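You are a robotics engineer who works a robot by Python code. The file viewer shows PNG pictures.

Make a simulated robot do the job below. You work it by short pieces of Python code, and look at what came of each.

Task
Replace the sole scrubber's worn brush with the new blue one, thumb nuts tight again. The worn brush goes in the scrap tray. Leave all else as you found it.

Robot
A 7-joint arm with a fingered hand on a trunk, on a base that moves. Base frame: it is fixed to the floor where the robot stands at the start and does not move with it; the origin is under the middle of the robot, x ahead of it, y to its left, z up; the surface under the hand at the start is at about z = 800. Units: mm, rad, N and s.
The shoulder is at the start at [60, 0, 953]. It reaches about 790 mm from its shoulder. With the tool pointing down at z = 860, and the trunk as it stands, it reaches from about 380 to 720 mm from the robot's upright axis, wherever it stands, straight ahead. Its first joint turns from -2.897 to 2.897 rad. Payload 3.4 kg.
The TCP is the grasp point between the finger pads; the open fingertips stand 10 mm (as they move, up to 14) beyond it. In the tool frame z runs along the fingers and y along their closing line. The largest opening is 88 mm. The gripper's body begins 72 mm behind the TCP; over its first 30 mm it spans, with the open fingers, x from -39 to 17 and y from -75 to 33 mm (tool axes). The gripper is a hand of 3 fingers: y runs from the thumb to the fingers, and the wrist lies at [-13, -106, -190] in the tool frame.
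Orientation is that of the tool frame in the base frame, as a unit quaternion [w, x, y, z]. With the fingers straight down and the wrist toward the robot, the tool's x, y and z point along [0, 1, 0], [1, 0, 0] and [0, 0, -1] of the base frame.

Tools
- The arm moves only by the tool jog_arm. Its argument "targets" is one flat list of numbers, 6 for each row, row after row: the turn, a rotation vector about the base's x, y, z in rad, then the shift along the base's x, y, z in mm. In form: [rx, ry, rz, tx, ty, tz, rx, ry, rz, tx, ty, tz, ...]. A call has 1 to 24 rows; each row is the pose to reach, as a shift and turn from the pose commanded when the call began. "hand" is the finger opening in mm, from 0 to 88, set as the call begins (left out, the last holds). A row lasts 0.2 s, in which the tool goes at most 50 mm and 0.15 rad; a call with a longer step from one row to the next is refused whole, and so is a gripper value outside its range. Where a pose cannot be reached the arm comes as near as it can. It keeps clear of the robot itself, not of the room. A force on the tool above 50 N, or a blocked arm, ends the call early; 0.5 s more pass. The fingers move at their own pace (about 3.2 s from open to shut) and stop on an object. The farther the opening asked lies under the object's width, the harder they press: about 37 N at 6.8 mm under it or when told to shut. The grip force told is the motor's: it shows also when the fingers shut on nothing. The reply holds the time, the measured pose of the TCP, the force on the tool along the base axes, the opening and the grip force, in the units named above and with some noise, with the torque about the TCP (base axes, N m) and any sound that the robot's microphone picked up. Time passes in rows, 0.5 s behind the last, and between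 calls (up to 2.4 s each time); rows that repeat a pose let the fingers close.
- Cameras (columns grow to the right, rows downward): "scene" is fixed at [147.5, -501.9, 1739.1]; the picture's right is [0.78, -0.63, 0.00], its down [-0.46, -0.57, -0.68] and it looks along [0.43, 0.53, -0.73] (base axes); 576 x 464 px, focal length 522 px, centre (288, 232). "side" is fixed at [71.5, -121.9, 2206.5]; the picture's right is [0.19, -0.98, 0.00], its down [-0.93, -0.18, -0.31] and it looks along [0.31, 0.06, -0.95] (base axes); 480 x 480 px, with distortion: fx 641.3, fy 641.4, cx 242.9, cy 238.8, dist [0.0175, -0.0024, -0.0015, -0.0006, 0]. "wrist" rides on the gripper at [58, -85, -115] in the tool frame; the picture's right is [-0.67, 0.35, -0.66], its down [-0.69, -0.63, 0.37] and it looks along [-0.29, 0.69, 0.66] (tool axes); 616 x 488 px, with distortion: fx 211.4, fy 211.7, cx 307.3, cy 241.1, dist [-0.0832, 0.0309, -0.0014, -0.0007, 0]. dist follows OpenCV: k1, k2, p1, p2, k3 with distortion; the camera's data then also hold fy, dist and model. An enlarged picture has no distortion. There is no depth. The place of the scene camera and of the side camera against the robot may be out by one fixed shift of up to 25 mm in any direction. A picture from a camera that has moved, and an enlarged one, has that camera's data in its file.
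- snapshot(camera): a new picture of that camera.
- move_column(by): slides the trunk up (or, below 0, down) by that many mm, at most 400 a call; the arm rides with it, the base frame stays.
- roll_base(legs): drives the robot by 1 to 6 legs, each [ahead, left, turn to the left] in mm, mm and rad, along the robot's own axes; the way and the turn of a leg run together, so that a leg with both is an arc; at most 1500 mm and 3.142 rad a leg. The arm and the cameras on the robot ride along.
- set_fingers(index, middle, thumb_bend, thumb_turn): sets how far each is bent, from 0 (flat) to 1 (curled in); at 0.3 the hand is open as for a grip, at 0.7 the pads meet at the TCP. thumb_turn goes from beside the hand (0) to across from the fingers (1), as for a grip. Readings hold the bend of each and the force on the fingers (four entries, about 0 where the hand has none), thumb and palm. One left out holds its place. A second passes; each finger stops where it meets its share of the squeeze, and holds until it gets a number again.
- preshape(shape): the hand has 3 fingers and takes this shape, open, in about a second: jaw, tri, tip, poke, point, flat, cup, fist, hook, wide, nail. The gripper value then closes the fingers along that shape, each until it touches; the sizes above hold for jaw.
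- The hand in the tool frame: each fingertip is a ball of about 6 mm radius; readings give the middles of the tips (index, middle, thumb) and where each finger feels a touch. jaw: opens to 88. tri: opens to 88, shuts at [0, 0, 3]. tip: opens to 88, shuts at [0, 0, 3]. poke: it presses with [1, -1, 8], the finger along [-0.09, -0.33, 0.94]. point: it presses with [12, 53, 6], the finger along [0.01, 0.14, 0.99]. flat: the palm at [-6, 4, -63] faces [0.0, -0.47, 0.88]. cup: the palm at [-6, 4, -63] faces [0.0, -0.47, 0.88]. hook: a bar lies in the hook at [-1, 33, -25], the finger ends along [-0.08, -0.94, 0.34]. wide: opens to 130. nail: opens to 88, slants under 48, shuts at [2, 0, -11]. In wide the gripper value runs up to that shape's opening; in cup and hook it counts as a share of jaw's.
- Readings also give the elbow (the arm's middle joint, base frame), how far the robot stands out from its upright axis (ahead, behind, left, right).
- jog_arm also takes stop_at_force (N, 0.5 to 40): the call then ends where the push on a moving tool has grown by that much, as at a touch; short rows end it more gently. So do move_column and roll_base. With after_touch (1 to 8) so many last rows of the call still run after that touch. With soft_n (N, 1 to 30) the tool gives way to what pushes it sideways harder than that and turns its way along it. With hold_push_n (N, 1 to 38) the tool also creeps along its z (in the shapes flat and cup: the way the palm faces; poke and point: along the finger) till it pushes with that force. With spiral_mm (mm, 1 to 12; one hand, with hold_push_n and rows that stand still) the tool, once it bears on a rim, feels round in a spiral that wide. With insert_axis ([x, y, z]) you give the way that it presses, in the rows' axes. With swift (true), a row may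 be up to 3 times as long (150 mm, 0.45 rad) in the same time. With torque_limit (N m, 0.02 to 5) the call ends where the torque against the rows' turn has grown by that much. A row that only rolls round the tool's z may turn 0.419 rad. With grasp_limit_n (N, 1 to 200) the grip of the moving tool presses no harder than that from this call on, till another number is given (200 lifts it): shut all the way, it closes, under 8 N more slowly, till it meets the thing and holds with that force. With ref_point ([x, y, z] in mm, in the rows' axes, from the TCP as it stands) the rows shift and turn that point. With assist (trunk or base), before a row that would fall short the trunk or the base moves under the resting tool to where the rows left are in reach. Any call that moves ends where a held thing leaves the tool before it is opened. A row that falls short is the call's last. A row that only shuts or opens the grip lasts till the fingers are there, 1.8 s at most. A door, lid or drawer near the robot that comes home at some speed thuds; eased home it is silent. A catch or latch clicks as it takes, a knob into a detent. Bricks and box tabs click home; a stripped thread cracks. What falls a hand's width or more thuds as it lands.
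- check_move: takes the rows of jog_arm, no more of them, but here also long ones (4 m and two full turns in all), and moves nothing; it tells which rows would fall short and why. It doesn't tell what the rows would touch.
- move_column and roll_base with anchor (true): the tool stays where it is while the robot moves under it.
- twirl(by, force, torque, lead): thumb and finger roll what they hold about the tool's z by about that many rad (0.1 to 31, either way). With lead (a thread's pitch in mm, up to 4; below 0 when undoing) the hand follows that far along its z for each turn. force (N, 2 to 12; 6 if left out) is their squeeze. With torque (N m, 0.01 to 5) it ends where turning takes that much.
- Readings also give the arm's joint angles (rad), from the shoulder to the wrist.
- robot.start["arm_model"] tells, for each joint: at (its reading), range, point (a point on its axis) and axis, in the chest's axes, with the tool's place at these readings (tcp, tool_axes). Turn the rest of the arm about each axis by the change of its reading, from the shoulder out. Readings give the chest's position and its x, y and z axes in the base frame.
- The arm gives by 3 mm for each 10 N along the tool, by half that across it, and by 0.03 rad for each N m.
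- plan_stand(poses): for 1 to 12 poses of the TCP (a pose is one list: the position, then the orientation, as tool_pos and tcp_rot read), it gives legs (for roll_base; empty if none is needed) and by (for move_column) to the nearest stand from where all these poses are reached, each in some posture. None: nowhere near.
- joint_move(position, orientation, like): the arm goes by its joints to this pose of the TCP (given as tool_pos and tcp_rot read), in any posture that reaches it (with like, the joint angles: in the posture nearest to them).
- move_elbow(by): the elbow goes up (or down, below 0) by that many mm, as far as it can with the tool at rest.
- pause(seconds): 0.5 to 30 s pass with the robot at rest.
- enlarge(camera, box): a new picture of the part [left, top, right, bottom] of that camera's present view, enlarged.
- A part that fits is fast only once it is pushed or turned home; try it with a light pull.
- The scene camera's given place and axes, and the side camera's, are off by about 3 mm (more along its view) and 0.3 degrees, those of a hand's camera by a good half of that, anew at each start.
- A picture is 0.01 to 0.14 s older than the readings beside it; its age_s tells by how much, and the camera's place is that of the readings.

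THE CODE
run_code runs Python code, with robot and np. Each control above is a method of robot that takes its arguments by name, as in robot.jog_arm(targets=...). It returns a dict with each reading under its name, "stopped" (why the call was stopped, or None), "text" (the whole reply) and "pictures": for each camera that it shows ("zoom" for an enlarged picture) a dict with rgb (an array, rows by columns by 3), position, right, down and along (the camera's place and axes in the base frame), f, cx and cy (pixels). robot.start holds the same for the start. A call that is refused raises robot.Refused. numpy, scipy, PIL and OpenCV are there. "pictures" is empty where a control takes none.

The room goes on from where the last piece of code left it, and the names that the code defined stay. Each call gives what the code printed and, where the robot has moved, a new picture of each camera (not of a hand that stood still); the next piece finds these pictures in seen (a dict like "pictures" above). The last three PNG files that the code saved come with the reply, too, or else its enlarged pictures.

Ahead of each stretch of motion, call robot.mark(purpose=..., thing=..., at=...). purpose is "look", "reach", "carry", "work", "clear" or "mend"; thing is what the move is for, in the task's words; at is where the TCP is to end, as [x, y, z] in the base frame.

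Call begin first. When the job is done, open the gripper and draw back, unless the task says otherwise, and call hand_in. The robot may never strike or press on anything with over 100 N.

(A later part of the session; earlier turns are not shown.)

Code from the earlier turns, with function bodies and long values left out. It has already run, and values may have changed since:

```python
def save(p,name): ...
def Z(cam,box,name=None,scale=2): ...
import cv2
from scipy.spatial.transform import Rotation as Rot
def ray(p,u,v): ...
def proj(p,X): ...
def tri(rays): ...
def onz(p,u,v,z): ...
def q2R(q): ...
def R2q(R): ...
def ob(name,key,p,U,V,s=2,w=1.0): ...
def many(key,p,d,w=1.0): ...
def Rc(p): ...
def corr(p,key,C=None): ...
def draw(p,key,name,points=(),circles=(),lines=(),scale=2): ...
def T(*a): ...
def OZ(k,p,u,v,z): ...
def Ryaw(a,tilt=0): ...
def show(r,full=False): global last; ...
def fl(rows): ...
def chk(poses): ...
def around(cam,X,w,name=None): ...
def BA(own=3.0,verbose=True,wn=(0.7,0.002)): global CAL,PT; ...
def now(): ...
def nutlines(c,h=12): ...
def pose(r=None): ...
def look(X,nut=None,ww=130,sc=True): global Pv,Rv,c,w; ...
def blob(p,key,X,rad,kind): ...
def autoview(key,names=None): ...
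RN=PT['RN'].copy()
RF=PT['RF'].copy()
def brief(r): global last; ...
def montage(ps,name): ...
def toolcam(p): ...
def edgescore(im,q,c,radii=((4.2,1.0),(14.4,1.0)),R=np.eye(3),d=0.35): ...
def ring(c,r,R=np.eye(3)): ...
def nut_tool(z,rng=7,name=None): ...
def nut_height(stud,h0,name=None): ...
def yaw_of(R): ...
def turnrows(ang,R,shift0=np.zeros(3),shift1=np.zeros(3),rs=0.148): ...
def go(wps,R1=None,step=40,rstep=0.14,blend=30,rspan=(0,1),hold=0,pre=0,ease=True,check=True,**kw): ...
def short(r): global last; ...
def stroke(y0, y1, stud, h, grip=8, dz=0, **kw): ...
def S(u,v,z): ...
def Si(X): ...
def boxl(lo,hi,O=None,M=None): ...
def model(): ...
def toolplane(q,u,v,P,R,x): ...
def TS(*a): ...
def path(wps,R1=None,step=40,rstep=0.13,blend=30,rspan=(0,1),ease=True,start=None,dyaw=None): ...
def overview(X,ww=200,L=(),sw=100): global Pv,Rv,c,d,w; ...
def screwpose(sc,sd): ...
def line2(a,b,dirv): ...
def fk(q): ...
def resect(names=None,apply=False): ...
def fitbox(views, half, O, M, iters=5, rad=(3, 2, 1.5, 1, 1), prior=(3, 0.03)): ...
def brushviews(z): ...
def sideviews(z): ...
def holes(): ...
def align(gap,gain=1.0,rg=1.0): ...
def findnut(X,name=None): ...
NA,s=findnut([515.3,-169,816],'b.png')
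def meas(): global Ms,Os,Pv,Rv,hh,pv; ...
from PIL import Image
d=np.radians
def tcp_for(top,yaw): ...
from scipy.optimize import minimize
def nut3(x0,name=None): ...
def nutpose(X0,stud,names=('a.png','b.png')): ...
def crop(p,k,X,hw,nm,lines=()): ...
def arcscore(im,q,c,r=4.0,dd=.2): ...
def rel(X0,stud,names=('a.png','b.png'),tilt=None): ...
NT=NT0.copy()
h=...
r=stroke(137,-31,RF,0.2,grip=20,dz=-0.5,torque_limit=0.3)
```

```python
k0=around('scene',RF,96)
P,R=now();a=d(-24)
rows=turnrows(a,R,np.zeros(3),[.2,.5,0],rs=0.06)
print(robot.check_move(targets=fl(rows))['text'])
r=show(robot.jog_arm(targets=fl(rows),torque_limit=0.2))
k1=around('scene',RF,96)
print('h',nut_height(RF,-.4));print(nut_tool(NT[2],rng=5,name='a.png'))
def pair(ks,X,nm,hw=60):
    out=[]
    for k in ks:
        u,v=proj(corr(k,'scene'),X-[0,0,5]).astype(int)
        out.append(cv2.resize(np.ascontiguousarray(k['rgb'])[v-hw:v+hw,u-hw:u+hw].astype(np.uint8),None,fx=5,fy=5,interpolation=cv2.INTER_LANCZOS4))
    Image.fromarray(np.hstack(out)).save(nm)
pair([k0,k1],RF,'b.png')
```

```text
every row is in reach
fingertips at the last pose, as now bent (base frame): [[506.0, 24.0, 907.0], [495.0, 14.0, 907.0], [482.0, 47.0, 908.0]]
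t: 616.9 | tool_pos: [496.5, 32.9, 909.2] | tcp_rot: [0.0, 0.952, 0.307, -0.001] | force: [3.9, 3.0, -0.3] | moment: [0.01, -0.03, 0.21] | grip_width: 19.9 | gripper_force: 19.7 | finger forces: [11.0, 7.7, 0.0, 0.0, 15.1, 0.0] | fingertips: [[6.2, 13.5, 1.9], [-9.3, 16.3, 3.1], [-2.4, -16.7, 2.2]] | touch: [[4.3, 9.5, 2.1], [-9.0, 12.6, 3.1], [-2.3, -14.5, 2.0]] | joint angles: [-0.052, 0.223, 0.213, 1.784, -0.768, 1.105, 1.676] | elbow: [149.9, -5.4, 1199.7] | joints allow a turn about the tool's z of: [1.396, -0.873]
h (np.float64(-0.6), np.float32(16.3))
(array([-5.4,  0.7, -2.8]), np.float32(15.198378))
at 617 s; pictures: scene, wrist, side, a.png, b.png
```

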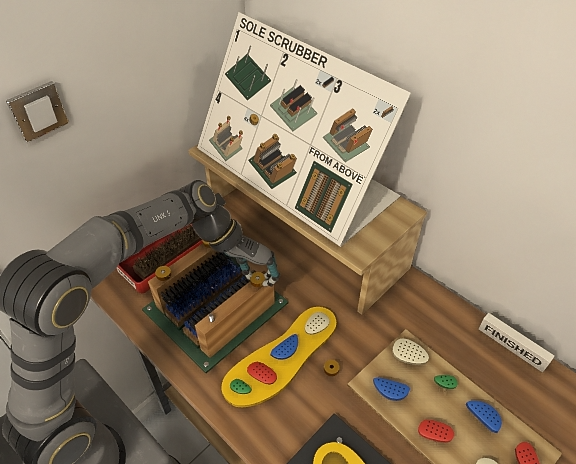

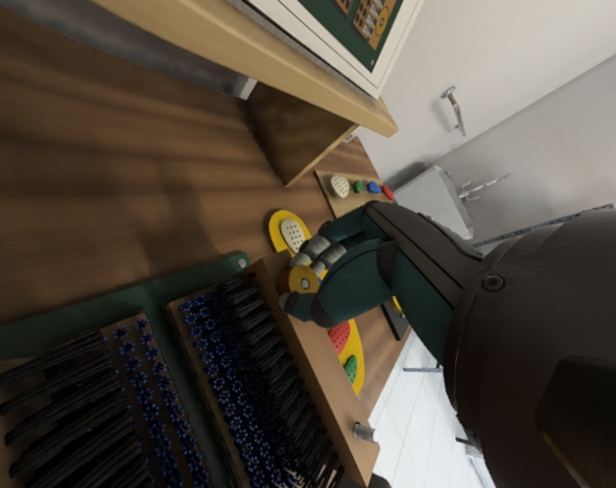

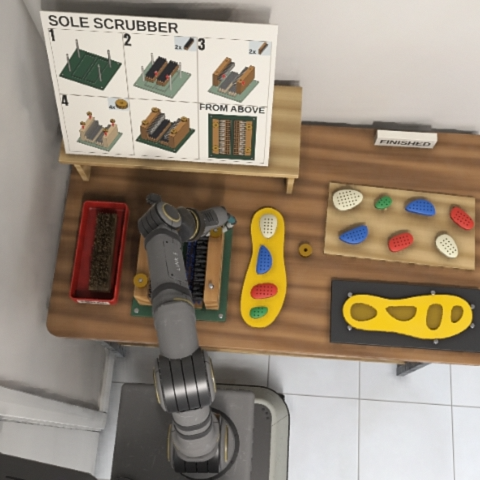

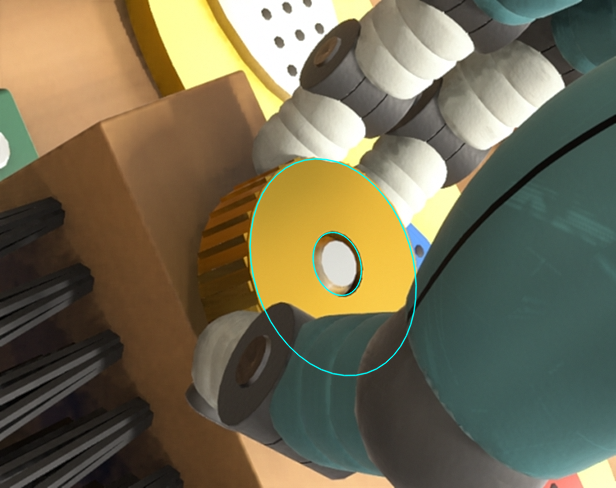

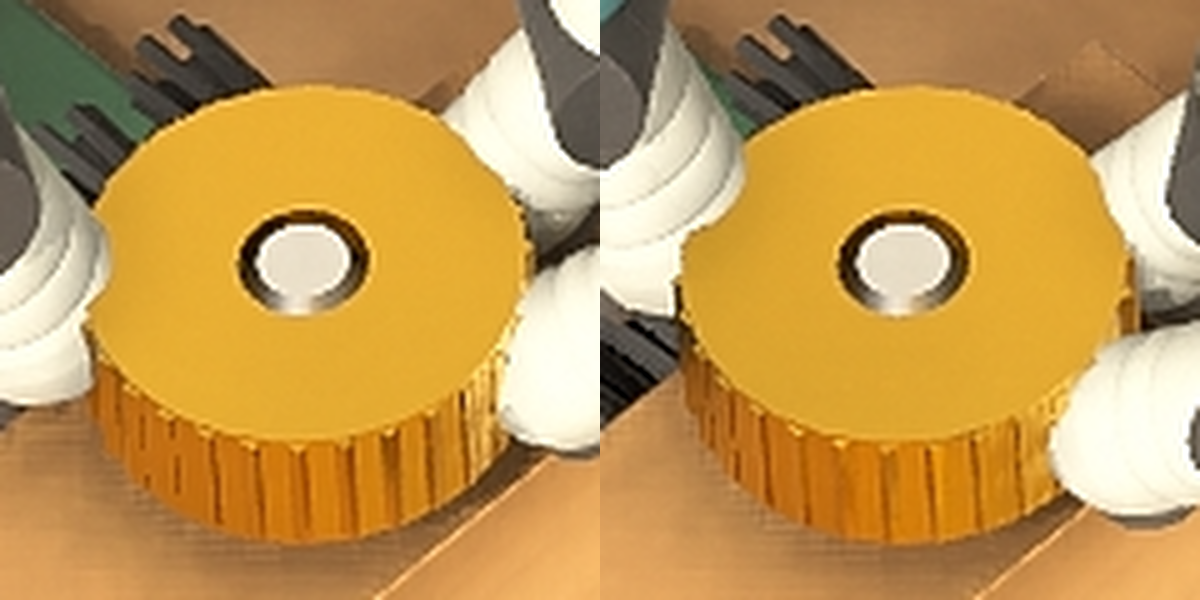

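```python
def knurl(X):
    k=around('scene',X,96);q=corr(k,'scene');im=np.asarray(k['rgb']).astype(np.float32).sum(2)
    v=q['position']-X;a0=np.arctan2(v[1],v[0]);t=a0+np.radians(np.arange(-36,12,.25))
    s=0
    for z in np.arange(-9,-2,.5):
        Pp=X+np.stack([14.3*np.cos(t),14.3*np.sin(t),0*t+z],1);uv=proj(q,Pp)-.5
        s=s+cv2.remap(im,uv[None,:,0].astype(np.float32),uv[None,:,1].astype(np.float32),cv2.INTER_LINEAR)[0]
    s=s-np.polyval(np.polyfit(t-a0,s,2),t-a0);c=(s*np.exp(30j*t)).mean()
    return k,round(np.degrees(np.angle(c))/30%12,1),round(abs(c))
ks=[];k,ph,am=knurl(RF);ks.append(k);print(ph,am)
for i in range(2):
    P,R=now();rows=turnrows(d(-10),R,rs=0.06)
    r=show(robot.jog_arm(targets=fl(rows),torque_limit=0.15))
    k,ph,am=knurl(RF);ks.append(k);print(ph,am)
    if r['stopped'] or r['moment'][2]>.3: break
pair(ks,RF,'b.png');print(nut_tool(NT[2],rng=6,name='a.png'))
```

```text
6.9 117
t: 617.9 | tool_pos: [496.4, 33.4, 909.2] | tcp_rot: [0.0, 0.975, 0.223, 0.0] | force: [6.0, 2.5, -0.4] | moment: [0.01, -0.02, 0.21] | grip_width: 19.7 | gripper_force: 19.9 | finger forces: [11.9, 8.3, 0.0, 0.0, 15.8, 0.0] | fingertips: [[5.6, 12.5, 1.6], [-9.3, 16.3, 3.1], [-0.9, -16.9, 1.6]] | touch: [[4.0, 10.6, 2.0], [-8.5, 12.9, 2.7], [-1.7, -14.4, 1.6]] | joint angles: [-0.082, 0.286, 0.199, 1.7, -0.752, 1.23, 1.808] | elbow: [162.7, 0.2, 1191.7] | joints allow a turn about the tool's z of: [1.222, -1.047]
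10.9 81
t: 619.1 | tool_pos: [496.1, 30.5, 909.7] | tcp_rot: [0.001, 0.991, 0.137, 0.002] | force: [7.5, 1.7, 0.2] | moment: [0.04, 0.0, 0.33] | grip_width: 19.8 | gripper_force: 20.1 | finger forces: [12.6, 9.9, 0.1, 0.0, 16.2, 0.0] | fingertips: [[5.6, 12.5, 1.6], [-9.3, 16.3, 3.1], [-0.1, -17.7, 2.0]] | touch: [[4.4, 10.2, 1.8], [-9.0, 13.7, 2.8], [0.4, -14.1, 2.5]] | joint angles: [-0.108, 0.353, 0.182, 1.607, -0.724, 1.354, 1.93] | elbow: [181.2, 5.5, 1185.8] | joints allow a turn about the tool's z of: [1.047, -1.222]
6.4 133
(array([-6. ,  0.8, -2.8]), np.float32(14.748102))
at 619 s; pictures: scene, wrist, side, b.png, a.png
```

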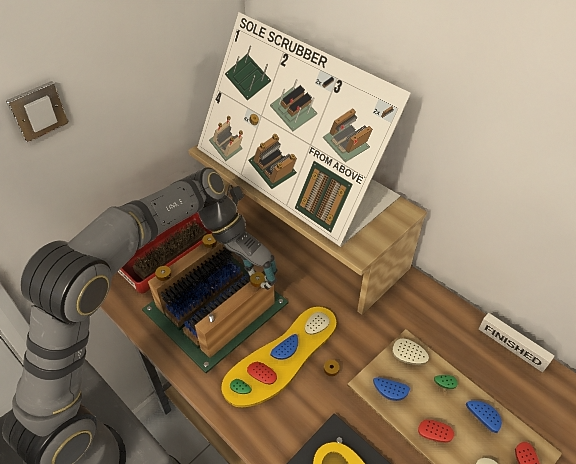

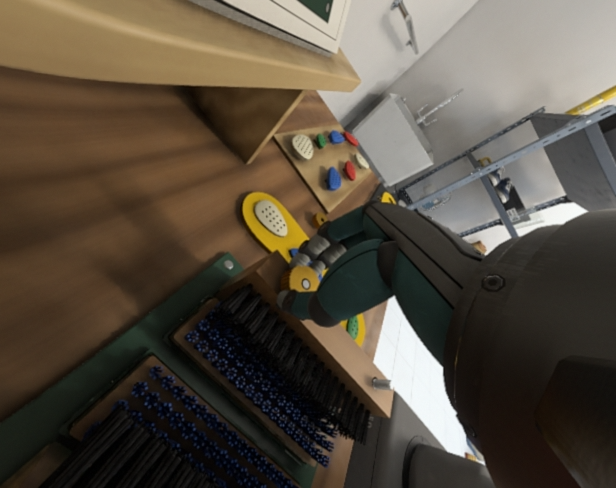

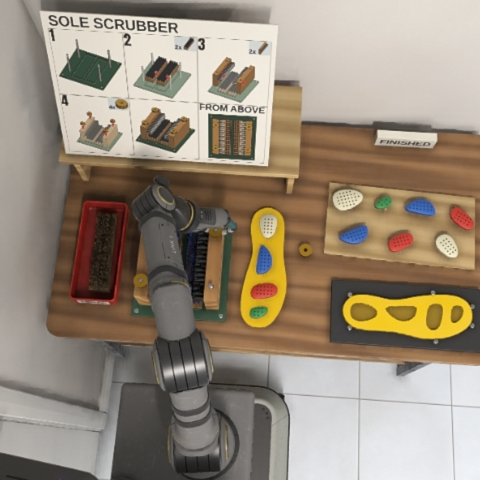

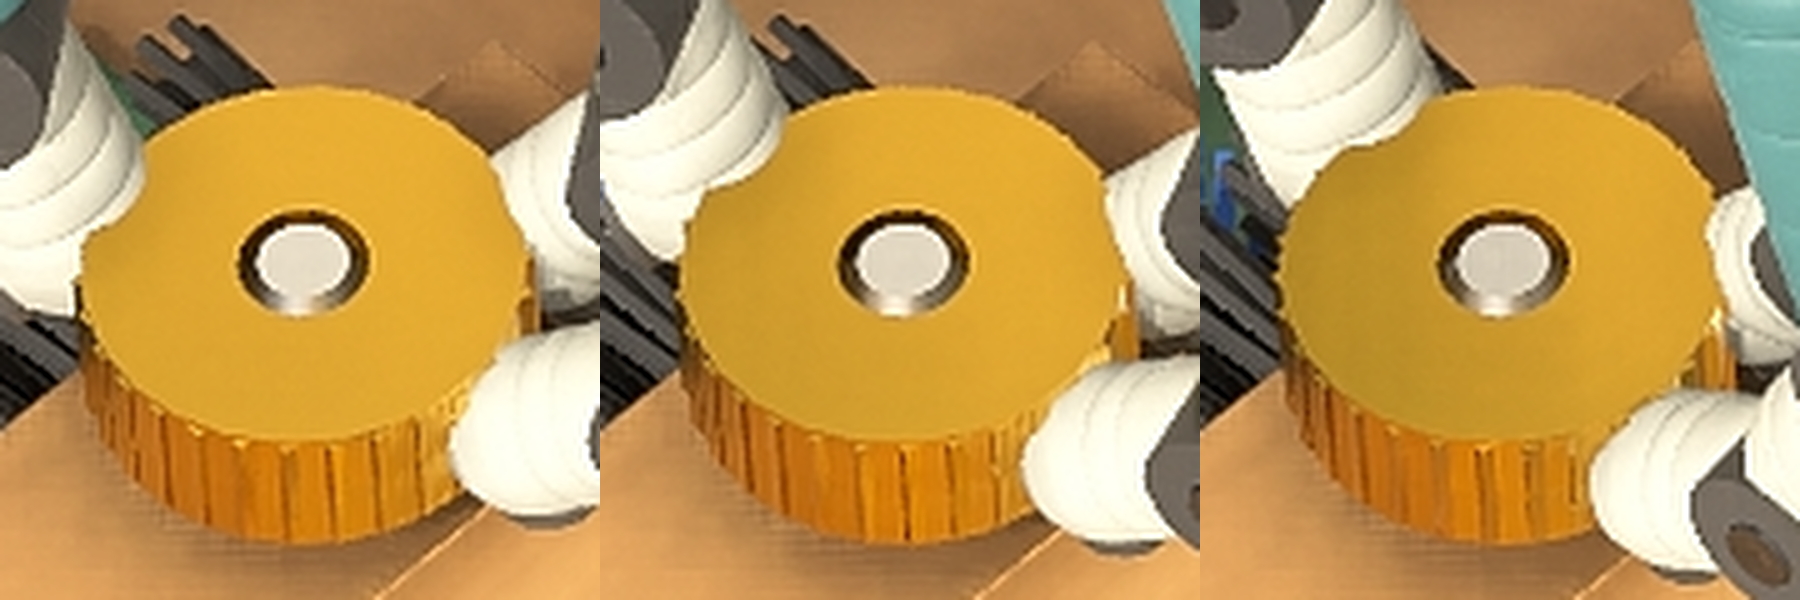

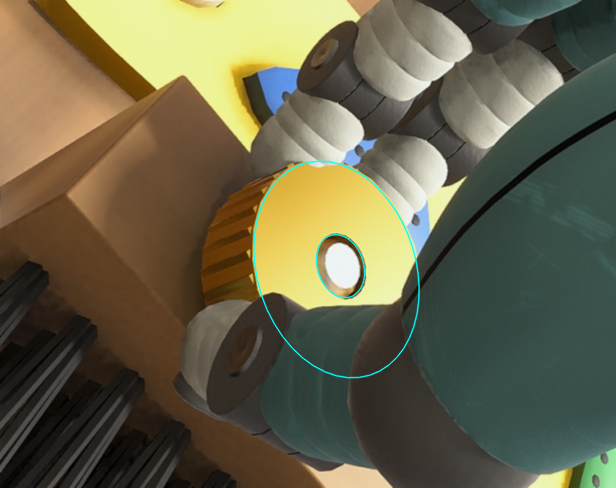

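```python
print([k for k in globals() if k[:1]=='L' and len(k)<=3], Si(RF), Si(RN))
print({k:np.round(v,1) for k,v in PT.items()})
```

```text
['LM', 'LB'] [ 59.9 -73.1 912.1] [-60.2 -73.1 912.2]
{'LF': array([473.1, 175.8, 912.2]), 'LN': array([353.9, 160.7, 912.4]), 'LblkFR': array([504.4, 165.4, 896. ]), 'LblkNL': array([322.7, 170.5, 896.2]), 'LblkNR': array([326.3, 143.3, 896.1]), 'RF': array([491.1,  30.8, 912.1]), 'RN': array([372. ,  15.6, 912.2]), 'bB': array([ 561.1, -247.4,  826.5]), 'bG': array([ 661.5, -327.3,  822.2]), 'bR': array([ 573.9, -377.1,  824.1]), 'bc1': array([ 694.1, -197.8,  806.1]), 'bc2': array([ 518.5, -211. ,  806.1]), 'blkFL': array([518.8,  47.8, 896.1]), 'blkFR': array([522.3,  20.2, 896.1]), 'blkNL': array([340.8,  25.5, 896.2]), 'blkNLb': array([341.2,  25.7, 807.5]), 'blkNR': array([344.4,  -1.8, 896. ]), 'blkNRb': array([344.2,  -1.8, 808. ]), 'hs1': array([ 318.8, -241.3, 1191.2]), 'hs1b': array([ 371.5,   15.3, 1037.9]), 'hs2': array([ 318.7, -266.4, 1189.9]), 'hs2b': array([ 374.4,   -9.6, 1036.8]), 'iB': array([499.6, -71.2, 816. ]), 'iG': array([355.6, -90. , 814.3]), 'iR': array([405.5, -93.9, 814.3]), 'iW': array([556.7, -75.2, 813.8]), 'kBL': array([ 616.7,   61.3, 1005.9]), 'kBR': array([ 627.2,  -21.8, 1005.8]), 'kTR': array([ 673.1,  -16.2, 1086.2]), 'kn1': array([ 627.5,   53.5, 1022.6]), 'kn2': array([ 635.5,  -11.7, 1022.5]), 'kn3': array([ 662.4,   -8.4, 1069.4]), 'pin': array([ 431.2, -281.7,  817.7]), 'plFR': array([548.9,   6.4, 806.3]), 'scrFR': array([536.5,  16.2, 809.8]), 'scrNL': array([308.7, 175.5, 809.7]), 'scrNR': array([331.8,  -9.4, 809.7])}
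at 619 s; pictures: none, as the robot has not moved
```

```python
from scipy.ndimage import map_coordinates
def protr(X,n=4):
    out=[];ims=[]
    for i in range(n):
        k=around('scene',X,96-2*i*0);q=corr(k,'scene');im=np.asarray(k['rgb']).astype(np.float64);ims.append(im)
    im=np.mean(ims,0);k=dict(k);k['rgb']=im
    g=cv2.GaussianBlur(im,(0,0),.7)
    def samp(Pp,ch): 
        uv=proj(q,Pp)-.5;return map_coordinates(ch,[uv[:,1],uv[:,0]],order=3,prefilter=False)
    def fit(ch,r0,sg):
        f=lambda x:-sg*np.mean(samp(ring(X+[x[0],x[1],0],x[2]-.25),ch)-samp(ring(X+[x[0],x[1],0],x[2]+.25),ch))
        x0=min(([a,b,r0] for a in np.arange(-1,1.1,.25) for b in np.arange(-1,1.1,.25)),key=f)
        return minimize(f,x0,method='Nelder-Mead',options=dict(xatol=.002,initial_simplex=np.vstack([x0,x0+np.eye(3)*.1]))).x
    a=fit(g[...,2],3.0,1);b=fit(g[...,0]-g[...,2],4.2,-1)
    v=X-q['position'];dz=(a-b)[:2]@v[:2]/(v[:2]@v[:2])*-v[2]
    return k,round(dz,3),a.round(2),b.round(2)
ks=[]
for nm in ('LN','LF','RF'):
    k,*o=protr(PT[nm]);print(nm,o);ks.append(k)
out=[]
for k,nm in zip(ks,('LN','LF','RF')):
    u,v=proj(corr(k,'scene'),PT[nm]-[0,0,5]).astype(int);out.append(cv2.resize(k['rgb'][v-60:v+60,u-60:u+60].astype(np.uint8),None,fx=5,fy=5,interpolation=cv2.INTER_LANCZOS4))
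Image.fromarray(np.hstack(out)).save('b.png')
```

```text
LN [np.float64(0.091), array([-0.23, -0.3 ,  3.08]), array([-0.26, -0.38,  4.27])]
LF [np.float64(0.079), array([-0.08, -0.25,  3.1 ]), array([-0.1 , -0.32,  4.25])]
RF [np.float64(0.367), array([-0.03, -0.31,  3.05]), array([-0.2 , -0.54,  4.27])]
at 619 s; pictures: b.png
```

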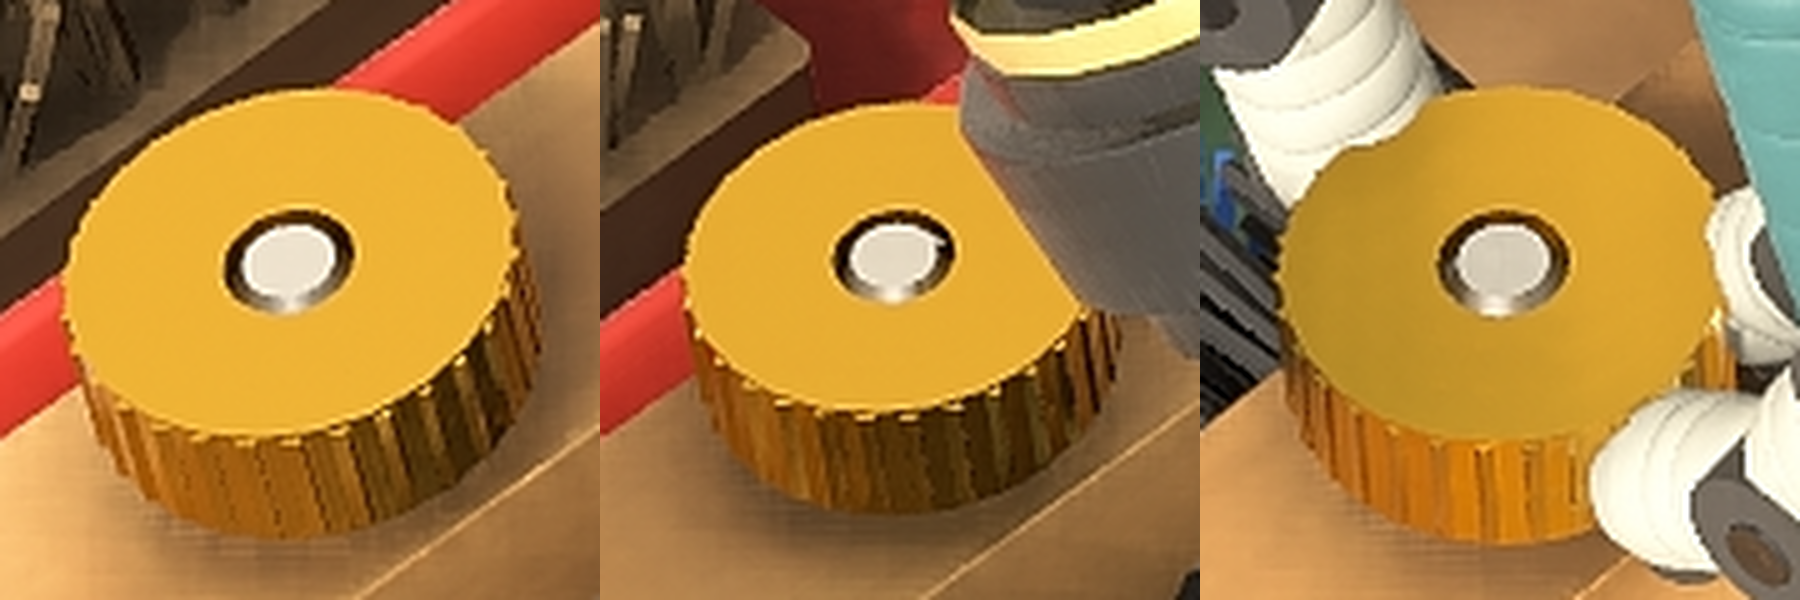

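```python
X,s=findnut(NA);print(X,s)
Ra=Ryaw(d(45));gA=np.r_[NA[:2],815.5]-Ra@NT
P,R=now()
wps=[P+[-2,0,32],[505,-70,942],gA+[0,4,55],gA+[0,0,14]]
rows=path(wps,Ra,40,.14,25,(0.08,0.92));print(len(rows),robot.check_move(targets=fl(rows))['text'])
robot.mark(purpose='clear',thing='thumb nut',at=(P+[0,0,30]).round().tolist())
r=short(robot.jog_arm(targets=fl(np.zeros((1,6))),hand=42))
assert r['grip_width']>35
robot.mark(purpose='reach',thing='thumb nut',at=gA.round().tolist())
r=go(wps,Ra,blend=25,rspan=(0.08,0.92))
P,R=now();print(P,gA)
look(NA,NA)
print(protr(RF)[1:],knurl(RF)[1:])
```

```text
[ 515.45 -168.7   815.25] 32.35703
20 every row is in reach
fingertips at the last pose, as now bent (base frame): [[515.0, -154.0, 826.0], [529.0, -162.0, 825.0], [498.0, -179.0, 826.0]]
  t 621.2 pos [497.8, 32.6, 909.5] yaw -74 F [1.1, -0.6, 0.0] M [-0.01, 0.0, 0.01] w 40.8 g 0.0 []
t: 625.7 | tool_pos: [510.6, -167.4, 828.0] | tcp_rot: [0.005, 0.392, 0.92, -0.008] | force: [0.6, -0.4, -1.0] | moment: [0.0, -0.04, 0.01] | grip_width: 40.8 | gripper_force: 0.1 | finger forces: [0.0, 0.0, 0.0, 0.0, 0.0, 0.1] | fingertips: [[5.4, 26.3, 2.9], [-10.7, 26.4, 3.9], [0.1, -28.0, 2.1]] | joint angles: [0.703, 0.52, 0.066, 1.628, 0.738, 0.925, -1.73] | elbow: [194.1, -112.1, 1159.3] | joints allow a turn about the tool's z of: [1.047, -1.396]
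[ 509.674 -169.553  827.218] [ 514.319 -166.72   812.7  ]
vis pose [ 509.674 -169.553  827.218]
(np.float64(0.137), array([-0.02, -0.3 ,  3.06]), array([-0.1 , -0.38,  4.28])) (np.float64(6.7), 143)
at 626 s; pictures: scene, wrist, side, a.png, b.png
```

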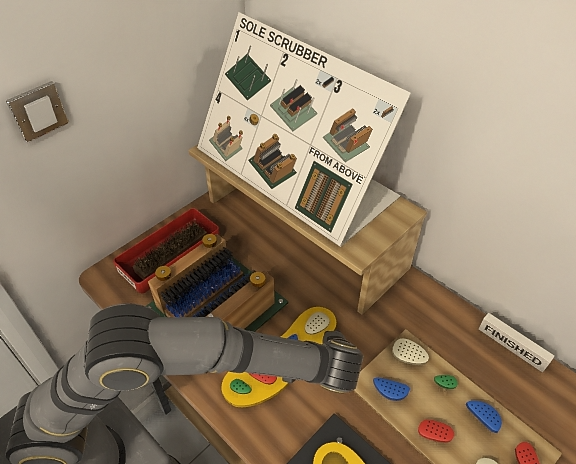

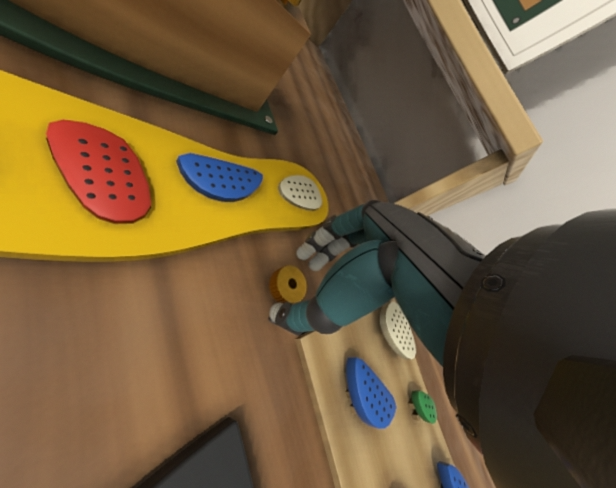

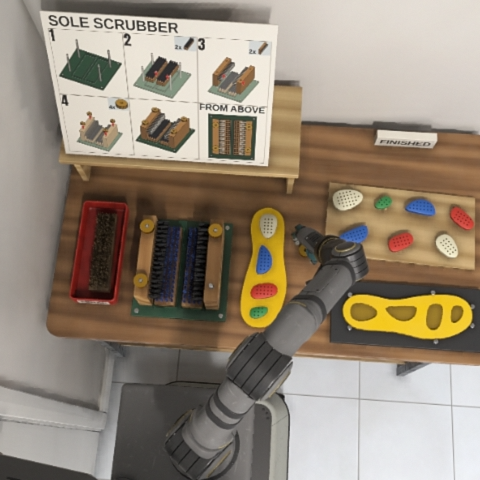

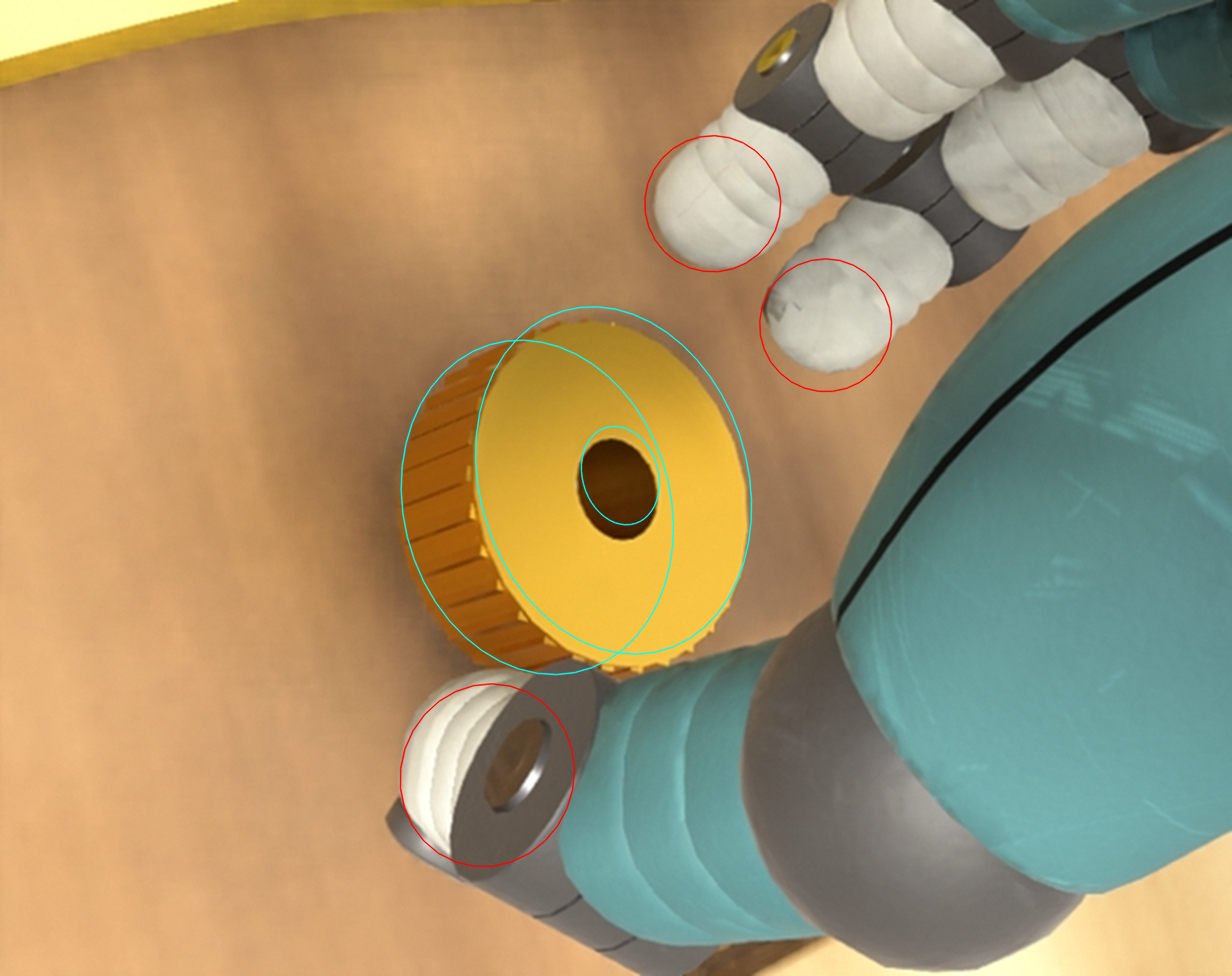

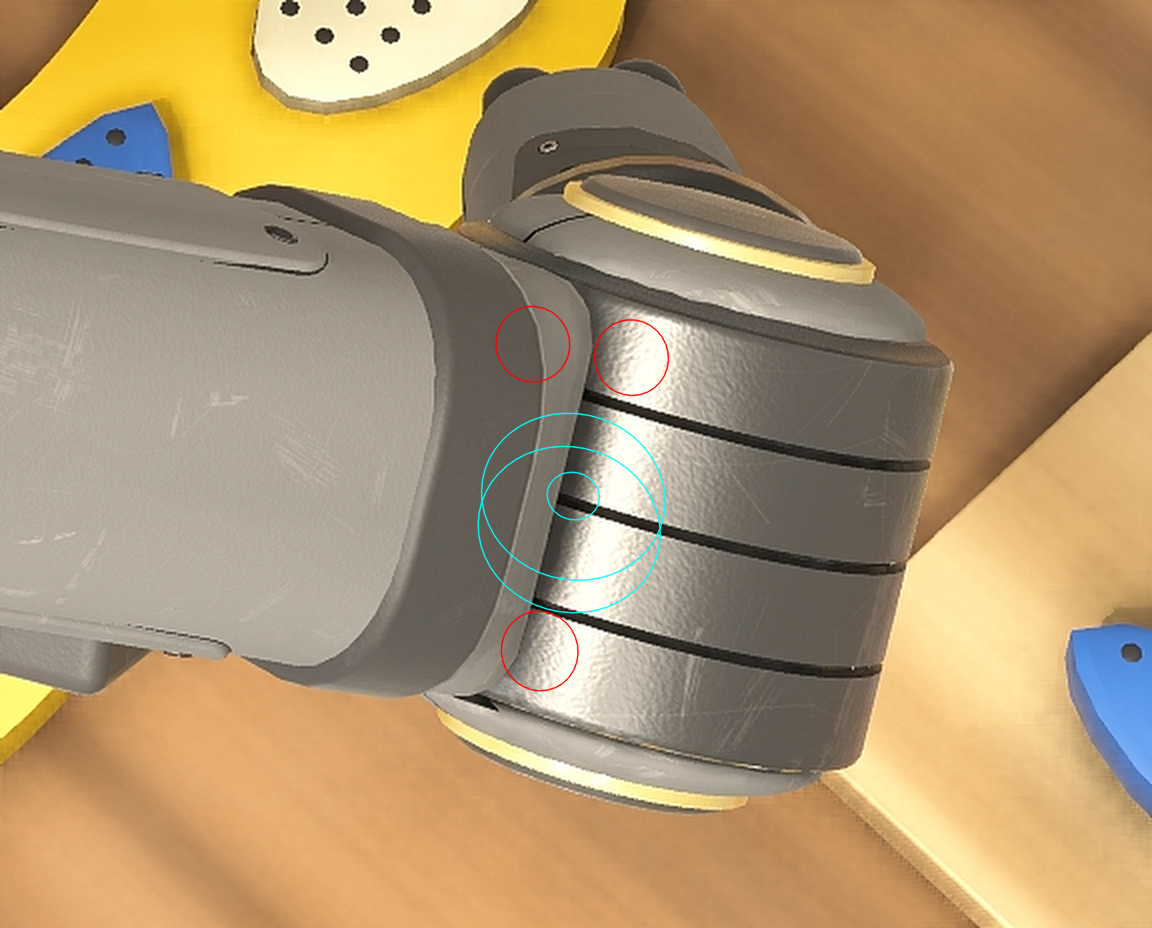

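```python
P,R=now();n,s=nut_tool(P[2]-815.5,rng=8);X=P+R@n;print(n,s,X)
tg=(X+np.r_[NA[:2],815.5])/2-Ra@NT;ee=tg-P-[0,0,.3];rv=Rot.from_matrix(Ra@R.T).as_rotvec();print(ee,rv)
rows=np.array([np.r_[rv*a,ee[:2]*a,ee[2]*t] for a,t in ((.7,.25),(1,.7),(1,1))])
r=short(robot.jog_arm(targets=fl(rows)))
P,R=now();print(P)
n,s=nut_tool(P[2]-815.5,rng=5);print(n,s,R@(n-NT))
if np.linalg.norm((n-NT)[:2])<3 and P[2]<815:
    r=show(robot.jog_arm(targets=fl(np.zeros((1,6))),hand=0,grasp_limit_n=8))
    P,R=now();print(P);print(nut_tool(P[2]-815.5,rng=5,name='a.png'))
for yy in (150,160,165,170):
    print(yy,end=': ')
    chk([([490,-150,880],Ryaw(d(65))),([400,-40,945],Ryaw(d(125))),(tcp_for(RN+[0,0,30],yy),Ryaw(d(yy))),(tcp_for(RN+[0,0,4],yy),Ryaw(d(yy))),(tcp_for(RN+[0,0,4],80),Ryaw(d(80))),(tcp_for(RN+[0,0,0],yy-168),Ryaw(d(yy-168)))])
```

```text
[-3.4    3.4   11.718] 17.346304 [ 514.515 -169.85   815.517]
[  4.177   2.258 -14.809] [0.016 0.003 0.022]
  t 626.8 pos [514.3, -166.0, 813.6] yaw 45 F [-0.5, -0.4, 0.2] M [-0.02, 0.02, -0.02] w 40.8 g 0.0 []
[ 514.313 -165.947  812.304]
[-2.3   -0.6   -3.196] 16.886124 [ 0.071 -0.071  0.396]
t: 628.2 | tool_pos: [513.9, -166.2, 813.2] | tcp_rot: [0.0, 0.383, 0.924, -0.002] | force: [-0.8, -0.6, -0.1] | mean force: [0.02, -0.07, -0.04] | moment: [-0.03, 0.01, -0.01] | grip_width: 24.5 | gripper_force: 5.4 | finger forces: [2.5, 2.4, 0.1, 0.0, 5.3, 0.1] | fingertips: [[4.2, 15.7, 2.4], [-10.3, 16.9, 2.8], [-0.4, -19.2, 2.3]] | touch: [[3.1, 13.4, 3.2], [-7.3, 13.7, 3.1], [0.0, -15.4, 2.2]] | joint angles: [0.71, 0.574, 0.079, 1.604, 0.747, 0.927, -1.759] | elbow: [207.2, -120.8, 1154.5] | joints allow a turn about the tool's z of: [3.665, -1.396]
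[ 513.928 -166.22   811.906]
(array([-2.8  , -0.6  , -3.594]), np.float32(15.344246))
150: every row is in reach
fingertips at the last pose, as now bent (base frame): [[390.0, 18.0, 907.0], [386.0, 3.0, 907.0], [355.0, 24.0, 908.0]]
160: every row is in reach
fingertips at the last pose, as now bent (base frame): [[389.0, 21.0, 907.0], [388.0, 6.0, 907.0], [354.0, 21.0, 908.0]]
165: every row is in reach
fingertips at the last pose, as now bent (base frame): [[389.0, 23.0, 907.0], [389.0, 8.0, 907.0], [353.0, 19.0, 908.0]]
170: every row is in reach
fingertips at the last pose, as now bent (base frame): [[388.0, 24.0, 907.0], [390.0, 9.0, 907.0], [353.0, 18.0, 908.0]]
at 628 s; pictures: scene, wrist, side, a.png
```

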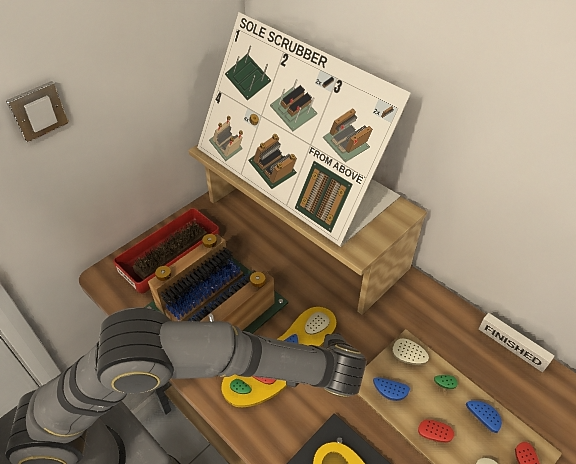

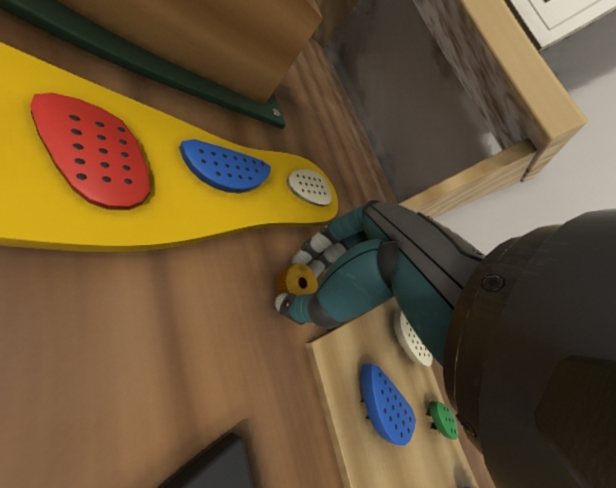

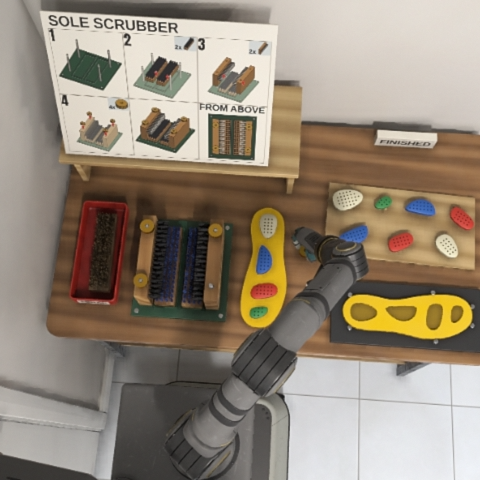

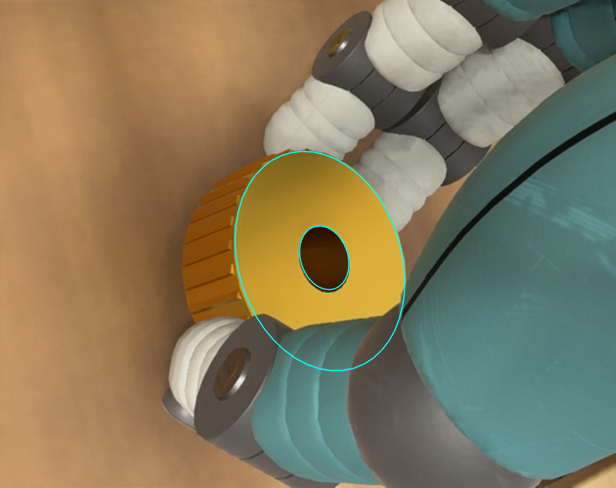

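```python
nA=np.array([-2.8,-.6,-3.4])
R1=Ryaw(d(160));tgt=RN+[0,0,22.5]-R1@nA
robot.mark(purpose='carry',thing='thumb nut',at=(RN+[0,0,4.5]-R1@nA).round().tolist())
P,R=now()
r=go([P+[0,0,25],[485,-140,890],[400,-45,945],tgt+[2,-6,10],tgt],R1,rspan=(0.06,0.93),blend=30,pre=1)
P,R=now();print(P,yaw_of(R),tgt)
n,s=nut_tool(-3.4,rng=5);print(n,s,'nut',P+R@n,'stud',RN)
c,Rn=rel(P+R@n,RN)
```

```text
t: 632.7 | tool_pos: [369.6, 13.4, 931.3] | tcp_rot: [0.004, -0.576, 0.817, -0.001] | force: [0.9, 0.2, -0.4] | moment: [0.01, 0.01, -0.03] | grip_width: 23.2 | gripper_force: 5.4 | finger forces: [2.7, 2.4, 0.1, 0.0, 4.9, 0.0] | fingertips: [[4.2, 15.7, 2.4], [-9.3, 17.3, 3.7], [0.1, -19.8, 1.0]] | touch: [[2.8, 11.6, 4.0], [-9.3, 11.9, 4.0], [-0.1, -15.4, 2.0]] | joint angles: [0.468, 0.309, 0.457, 1.621, 0.154, 1.815, -2.669] | elbow: [171.0, -52.5, 1188.5] | joints allow a turn about the tool's z of: [2.269, -0.524]
[369.103  12.778 931.559] 160.28247617486255 [370.459  13.154 931.331]
[-3.  -0.8 -3.4] 15.496065 nut [370.855  15.327 934.97 ] stud [371.981  15.58  912.231]
wrist foot off [-0.51  0.12  0.52] 83.9
scene foot off [-0.11  0.05 -0.03] 78.6
30.59 [371.93  14.59 935.62] tilt deg [-0.1  0.2] epi 0.23
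30.59 [371.93  14.61 935.64] tilt deg [0.1 0.3] epi 0.27
rays [-0.379  0.565 -0.733] [ 0.233  0.526 -0.818] bottom - stud [-0.1  -1.02  7.39]
at 633 s; pictures: scene, wrist, side, a.png, b.png
```

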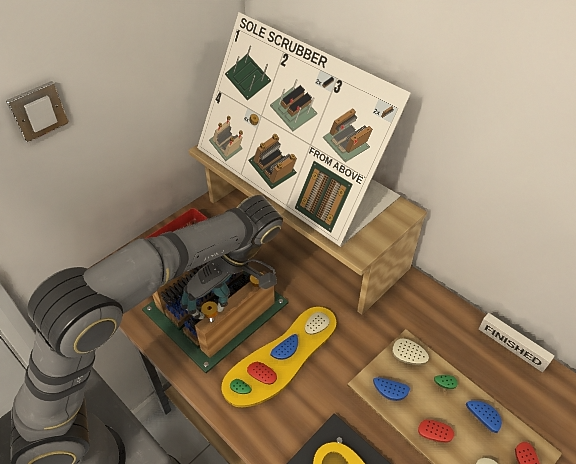

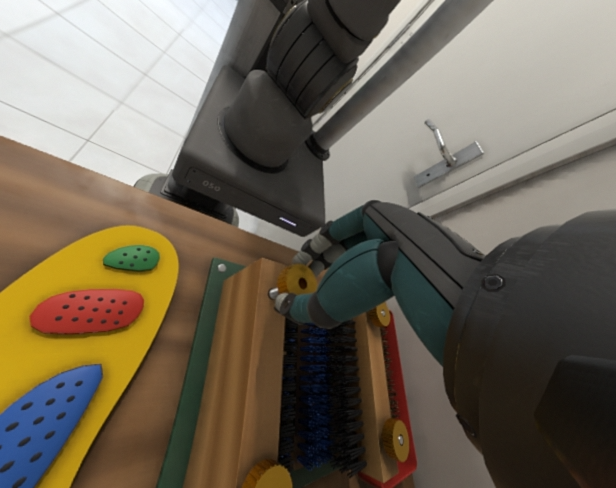

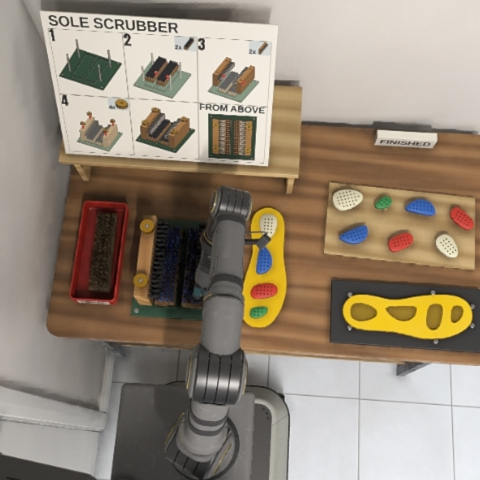

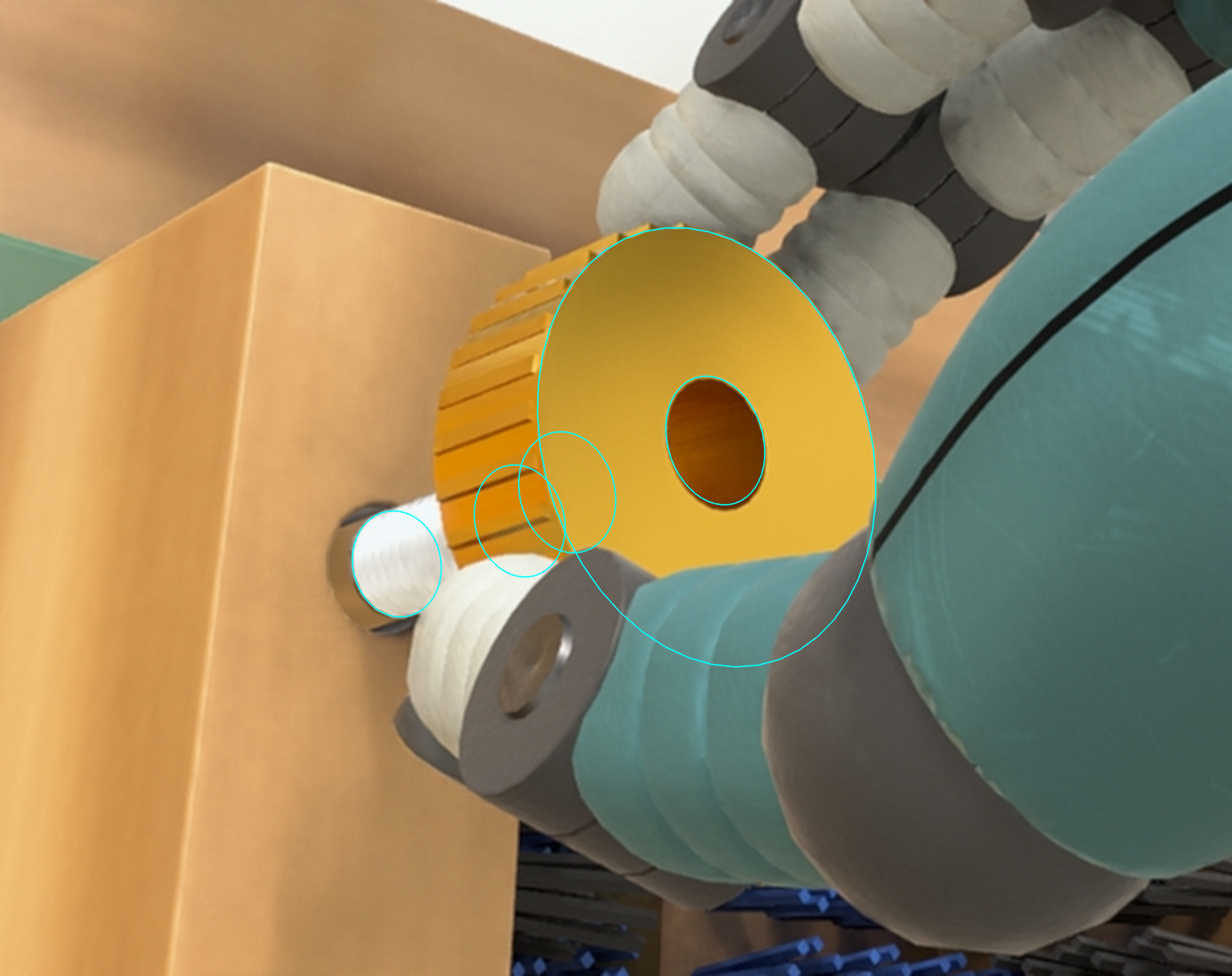

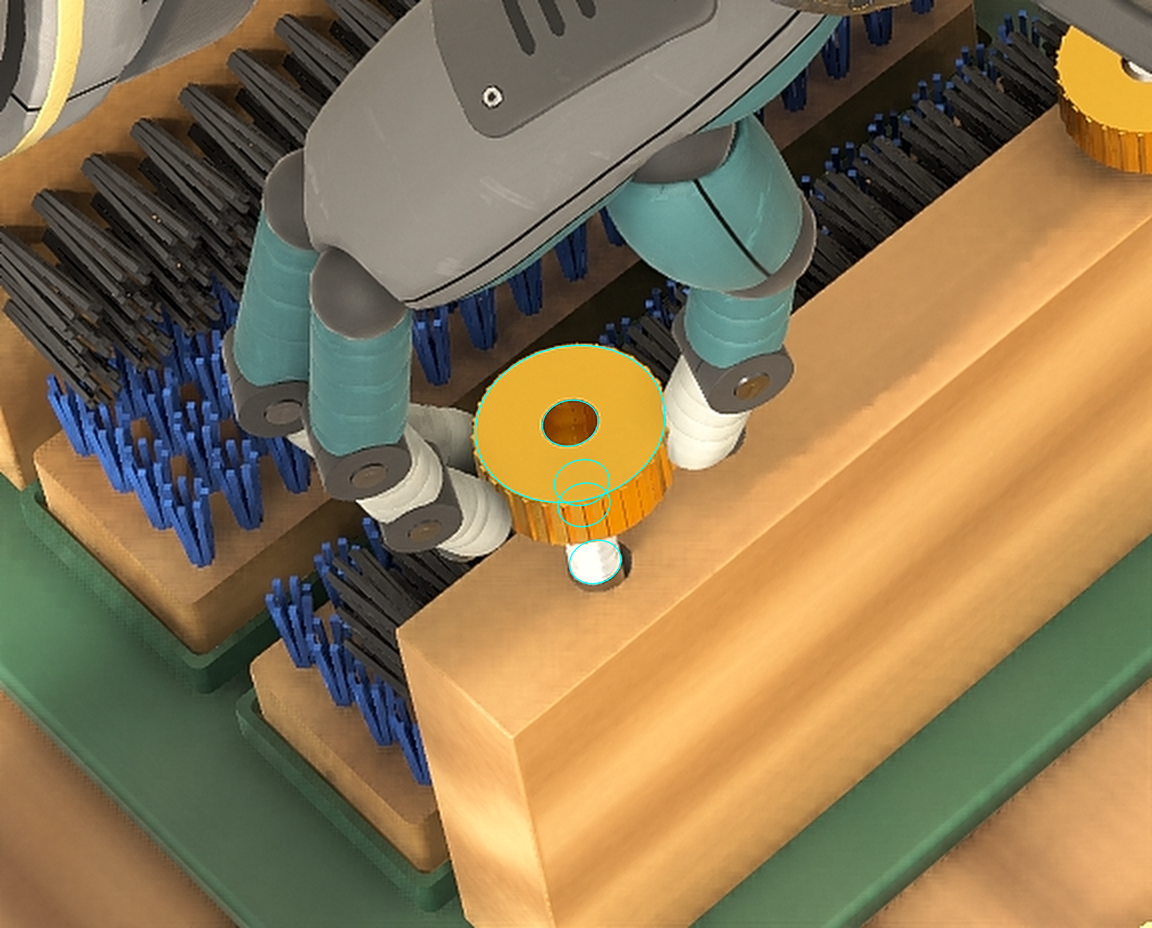

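```python
ee=np.array([0.1,0.7,-5.0])
r=short(robot.jog_arm(targets=fl(np.array([np.r_[0,0,0,ee*t] for t in (.5,1)]))))
P,R=now();n,s=nut_tool(-3.4,rng=5)
c,Rn=rel(P+R@n,RN);o=c-16*Rn[:,2]-RN
assert np.linalg.norm(o[:2])<2.5 and o[2]>0
ex,ey=-0.7*o[:2];D_=o[2]+11.8
rows=[[0,0,0,ex,ey,-max(o[2]-1.5,0)]]+[[0,0,0,ex,ey,-o[2]-z] for z in (0,1,2.5,4.5,6.5,8.5,10,11,12)]
r=show(robot.jog_arm(targets=fl(np.array(rows)),stop_at_force=2.5))
P,R=now();n,s=nut_tool(-3.4,rng=5,name='a.png');print(P,n,s,P+R@n)
print(nut_height(RN,(P+R@n)[2]-RN[2],'b.png'))
```

```text
t 633.8 pos [370.0, 14.4, 927.4] yaw 160 F [-0.4, -0.9, -0.8] M [-0.01, 0.01, 0.02] w 23.2 g 5.8 []
wrist foot off [ 0.21  0.04 -0.14] 77.6
scene foot off [-0.13  0.03 -0.05] 74.5
30.86 [372.37  15.67 929.91] tilt deg [0.  0.4] epi 0.13
30.86 [372.38  15.67 929.92] tilt deg [-0.1  0.3] epi 0.14
rays [-0.38   0.564 -0.733] [ 0.232  0.524 -0.819] bottom - stud [0.29 0.1  1.68]
t: 636.3 | tool_pos: [369.3, 13.2, 914.9] | tcp_rot: [0.003, -0.575, 0.818, 0.0] | force: [1.2, -1.4, -3.9] | moment: [-0.02, 0.04, -0.01] | grip_width: 22.7 | gripper_force: 5.7 | finger forces: [1.8, 1.6, 0.1, 0.1, 4.6, 0.0] | fingertips: [[4.8, 15.0, 4.0], [-9.0, 16.3, 3.5], [1.0, -19.9, 3.2]] | touch: [[2.7, 11.9, 2.9], [-8.6, 11.9, 2.3], [-0.2, -15.0, 2.6]] | joint angles: [0.466, 0.325, 0.456, 1.658, 0.147, 1.765, -2.676] | elbow: [172.4, -49.0, 1186.9] | joints allow a turn about the tool's z of: [2.269, -0.524] | stopped in row 10: the force on the tool changed by as much as was asked; the commanded pose now lies on the row's line, as far along as the tool got
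[370.001  12.913 914.134] [-2.9 -1.7 -3.4] 14.8916025 [372.566  15.062 917.548]
(np.float64(4.52), np.float32(16.1))
at 636 s; pictures: scene, wrist, side, a.png, b.png
```

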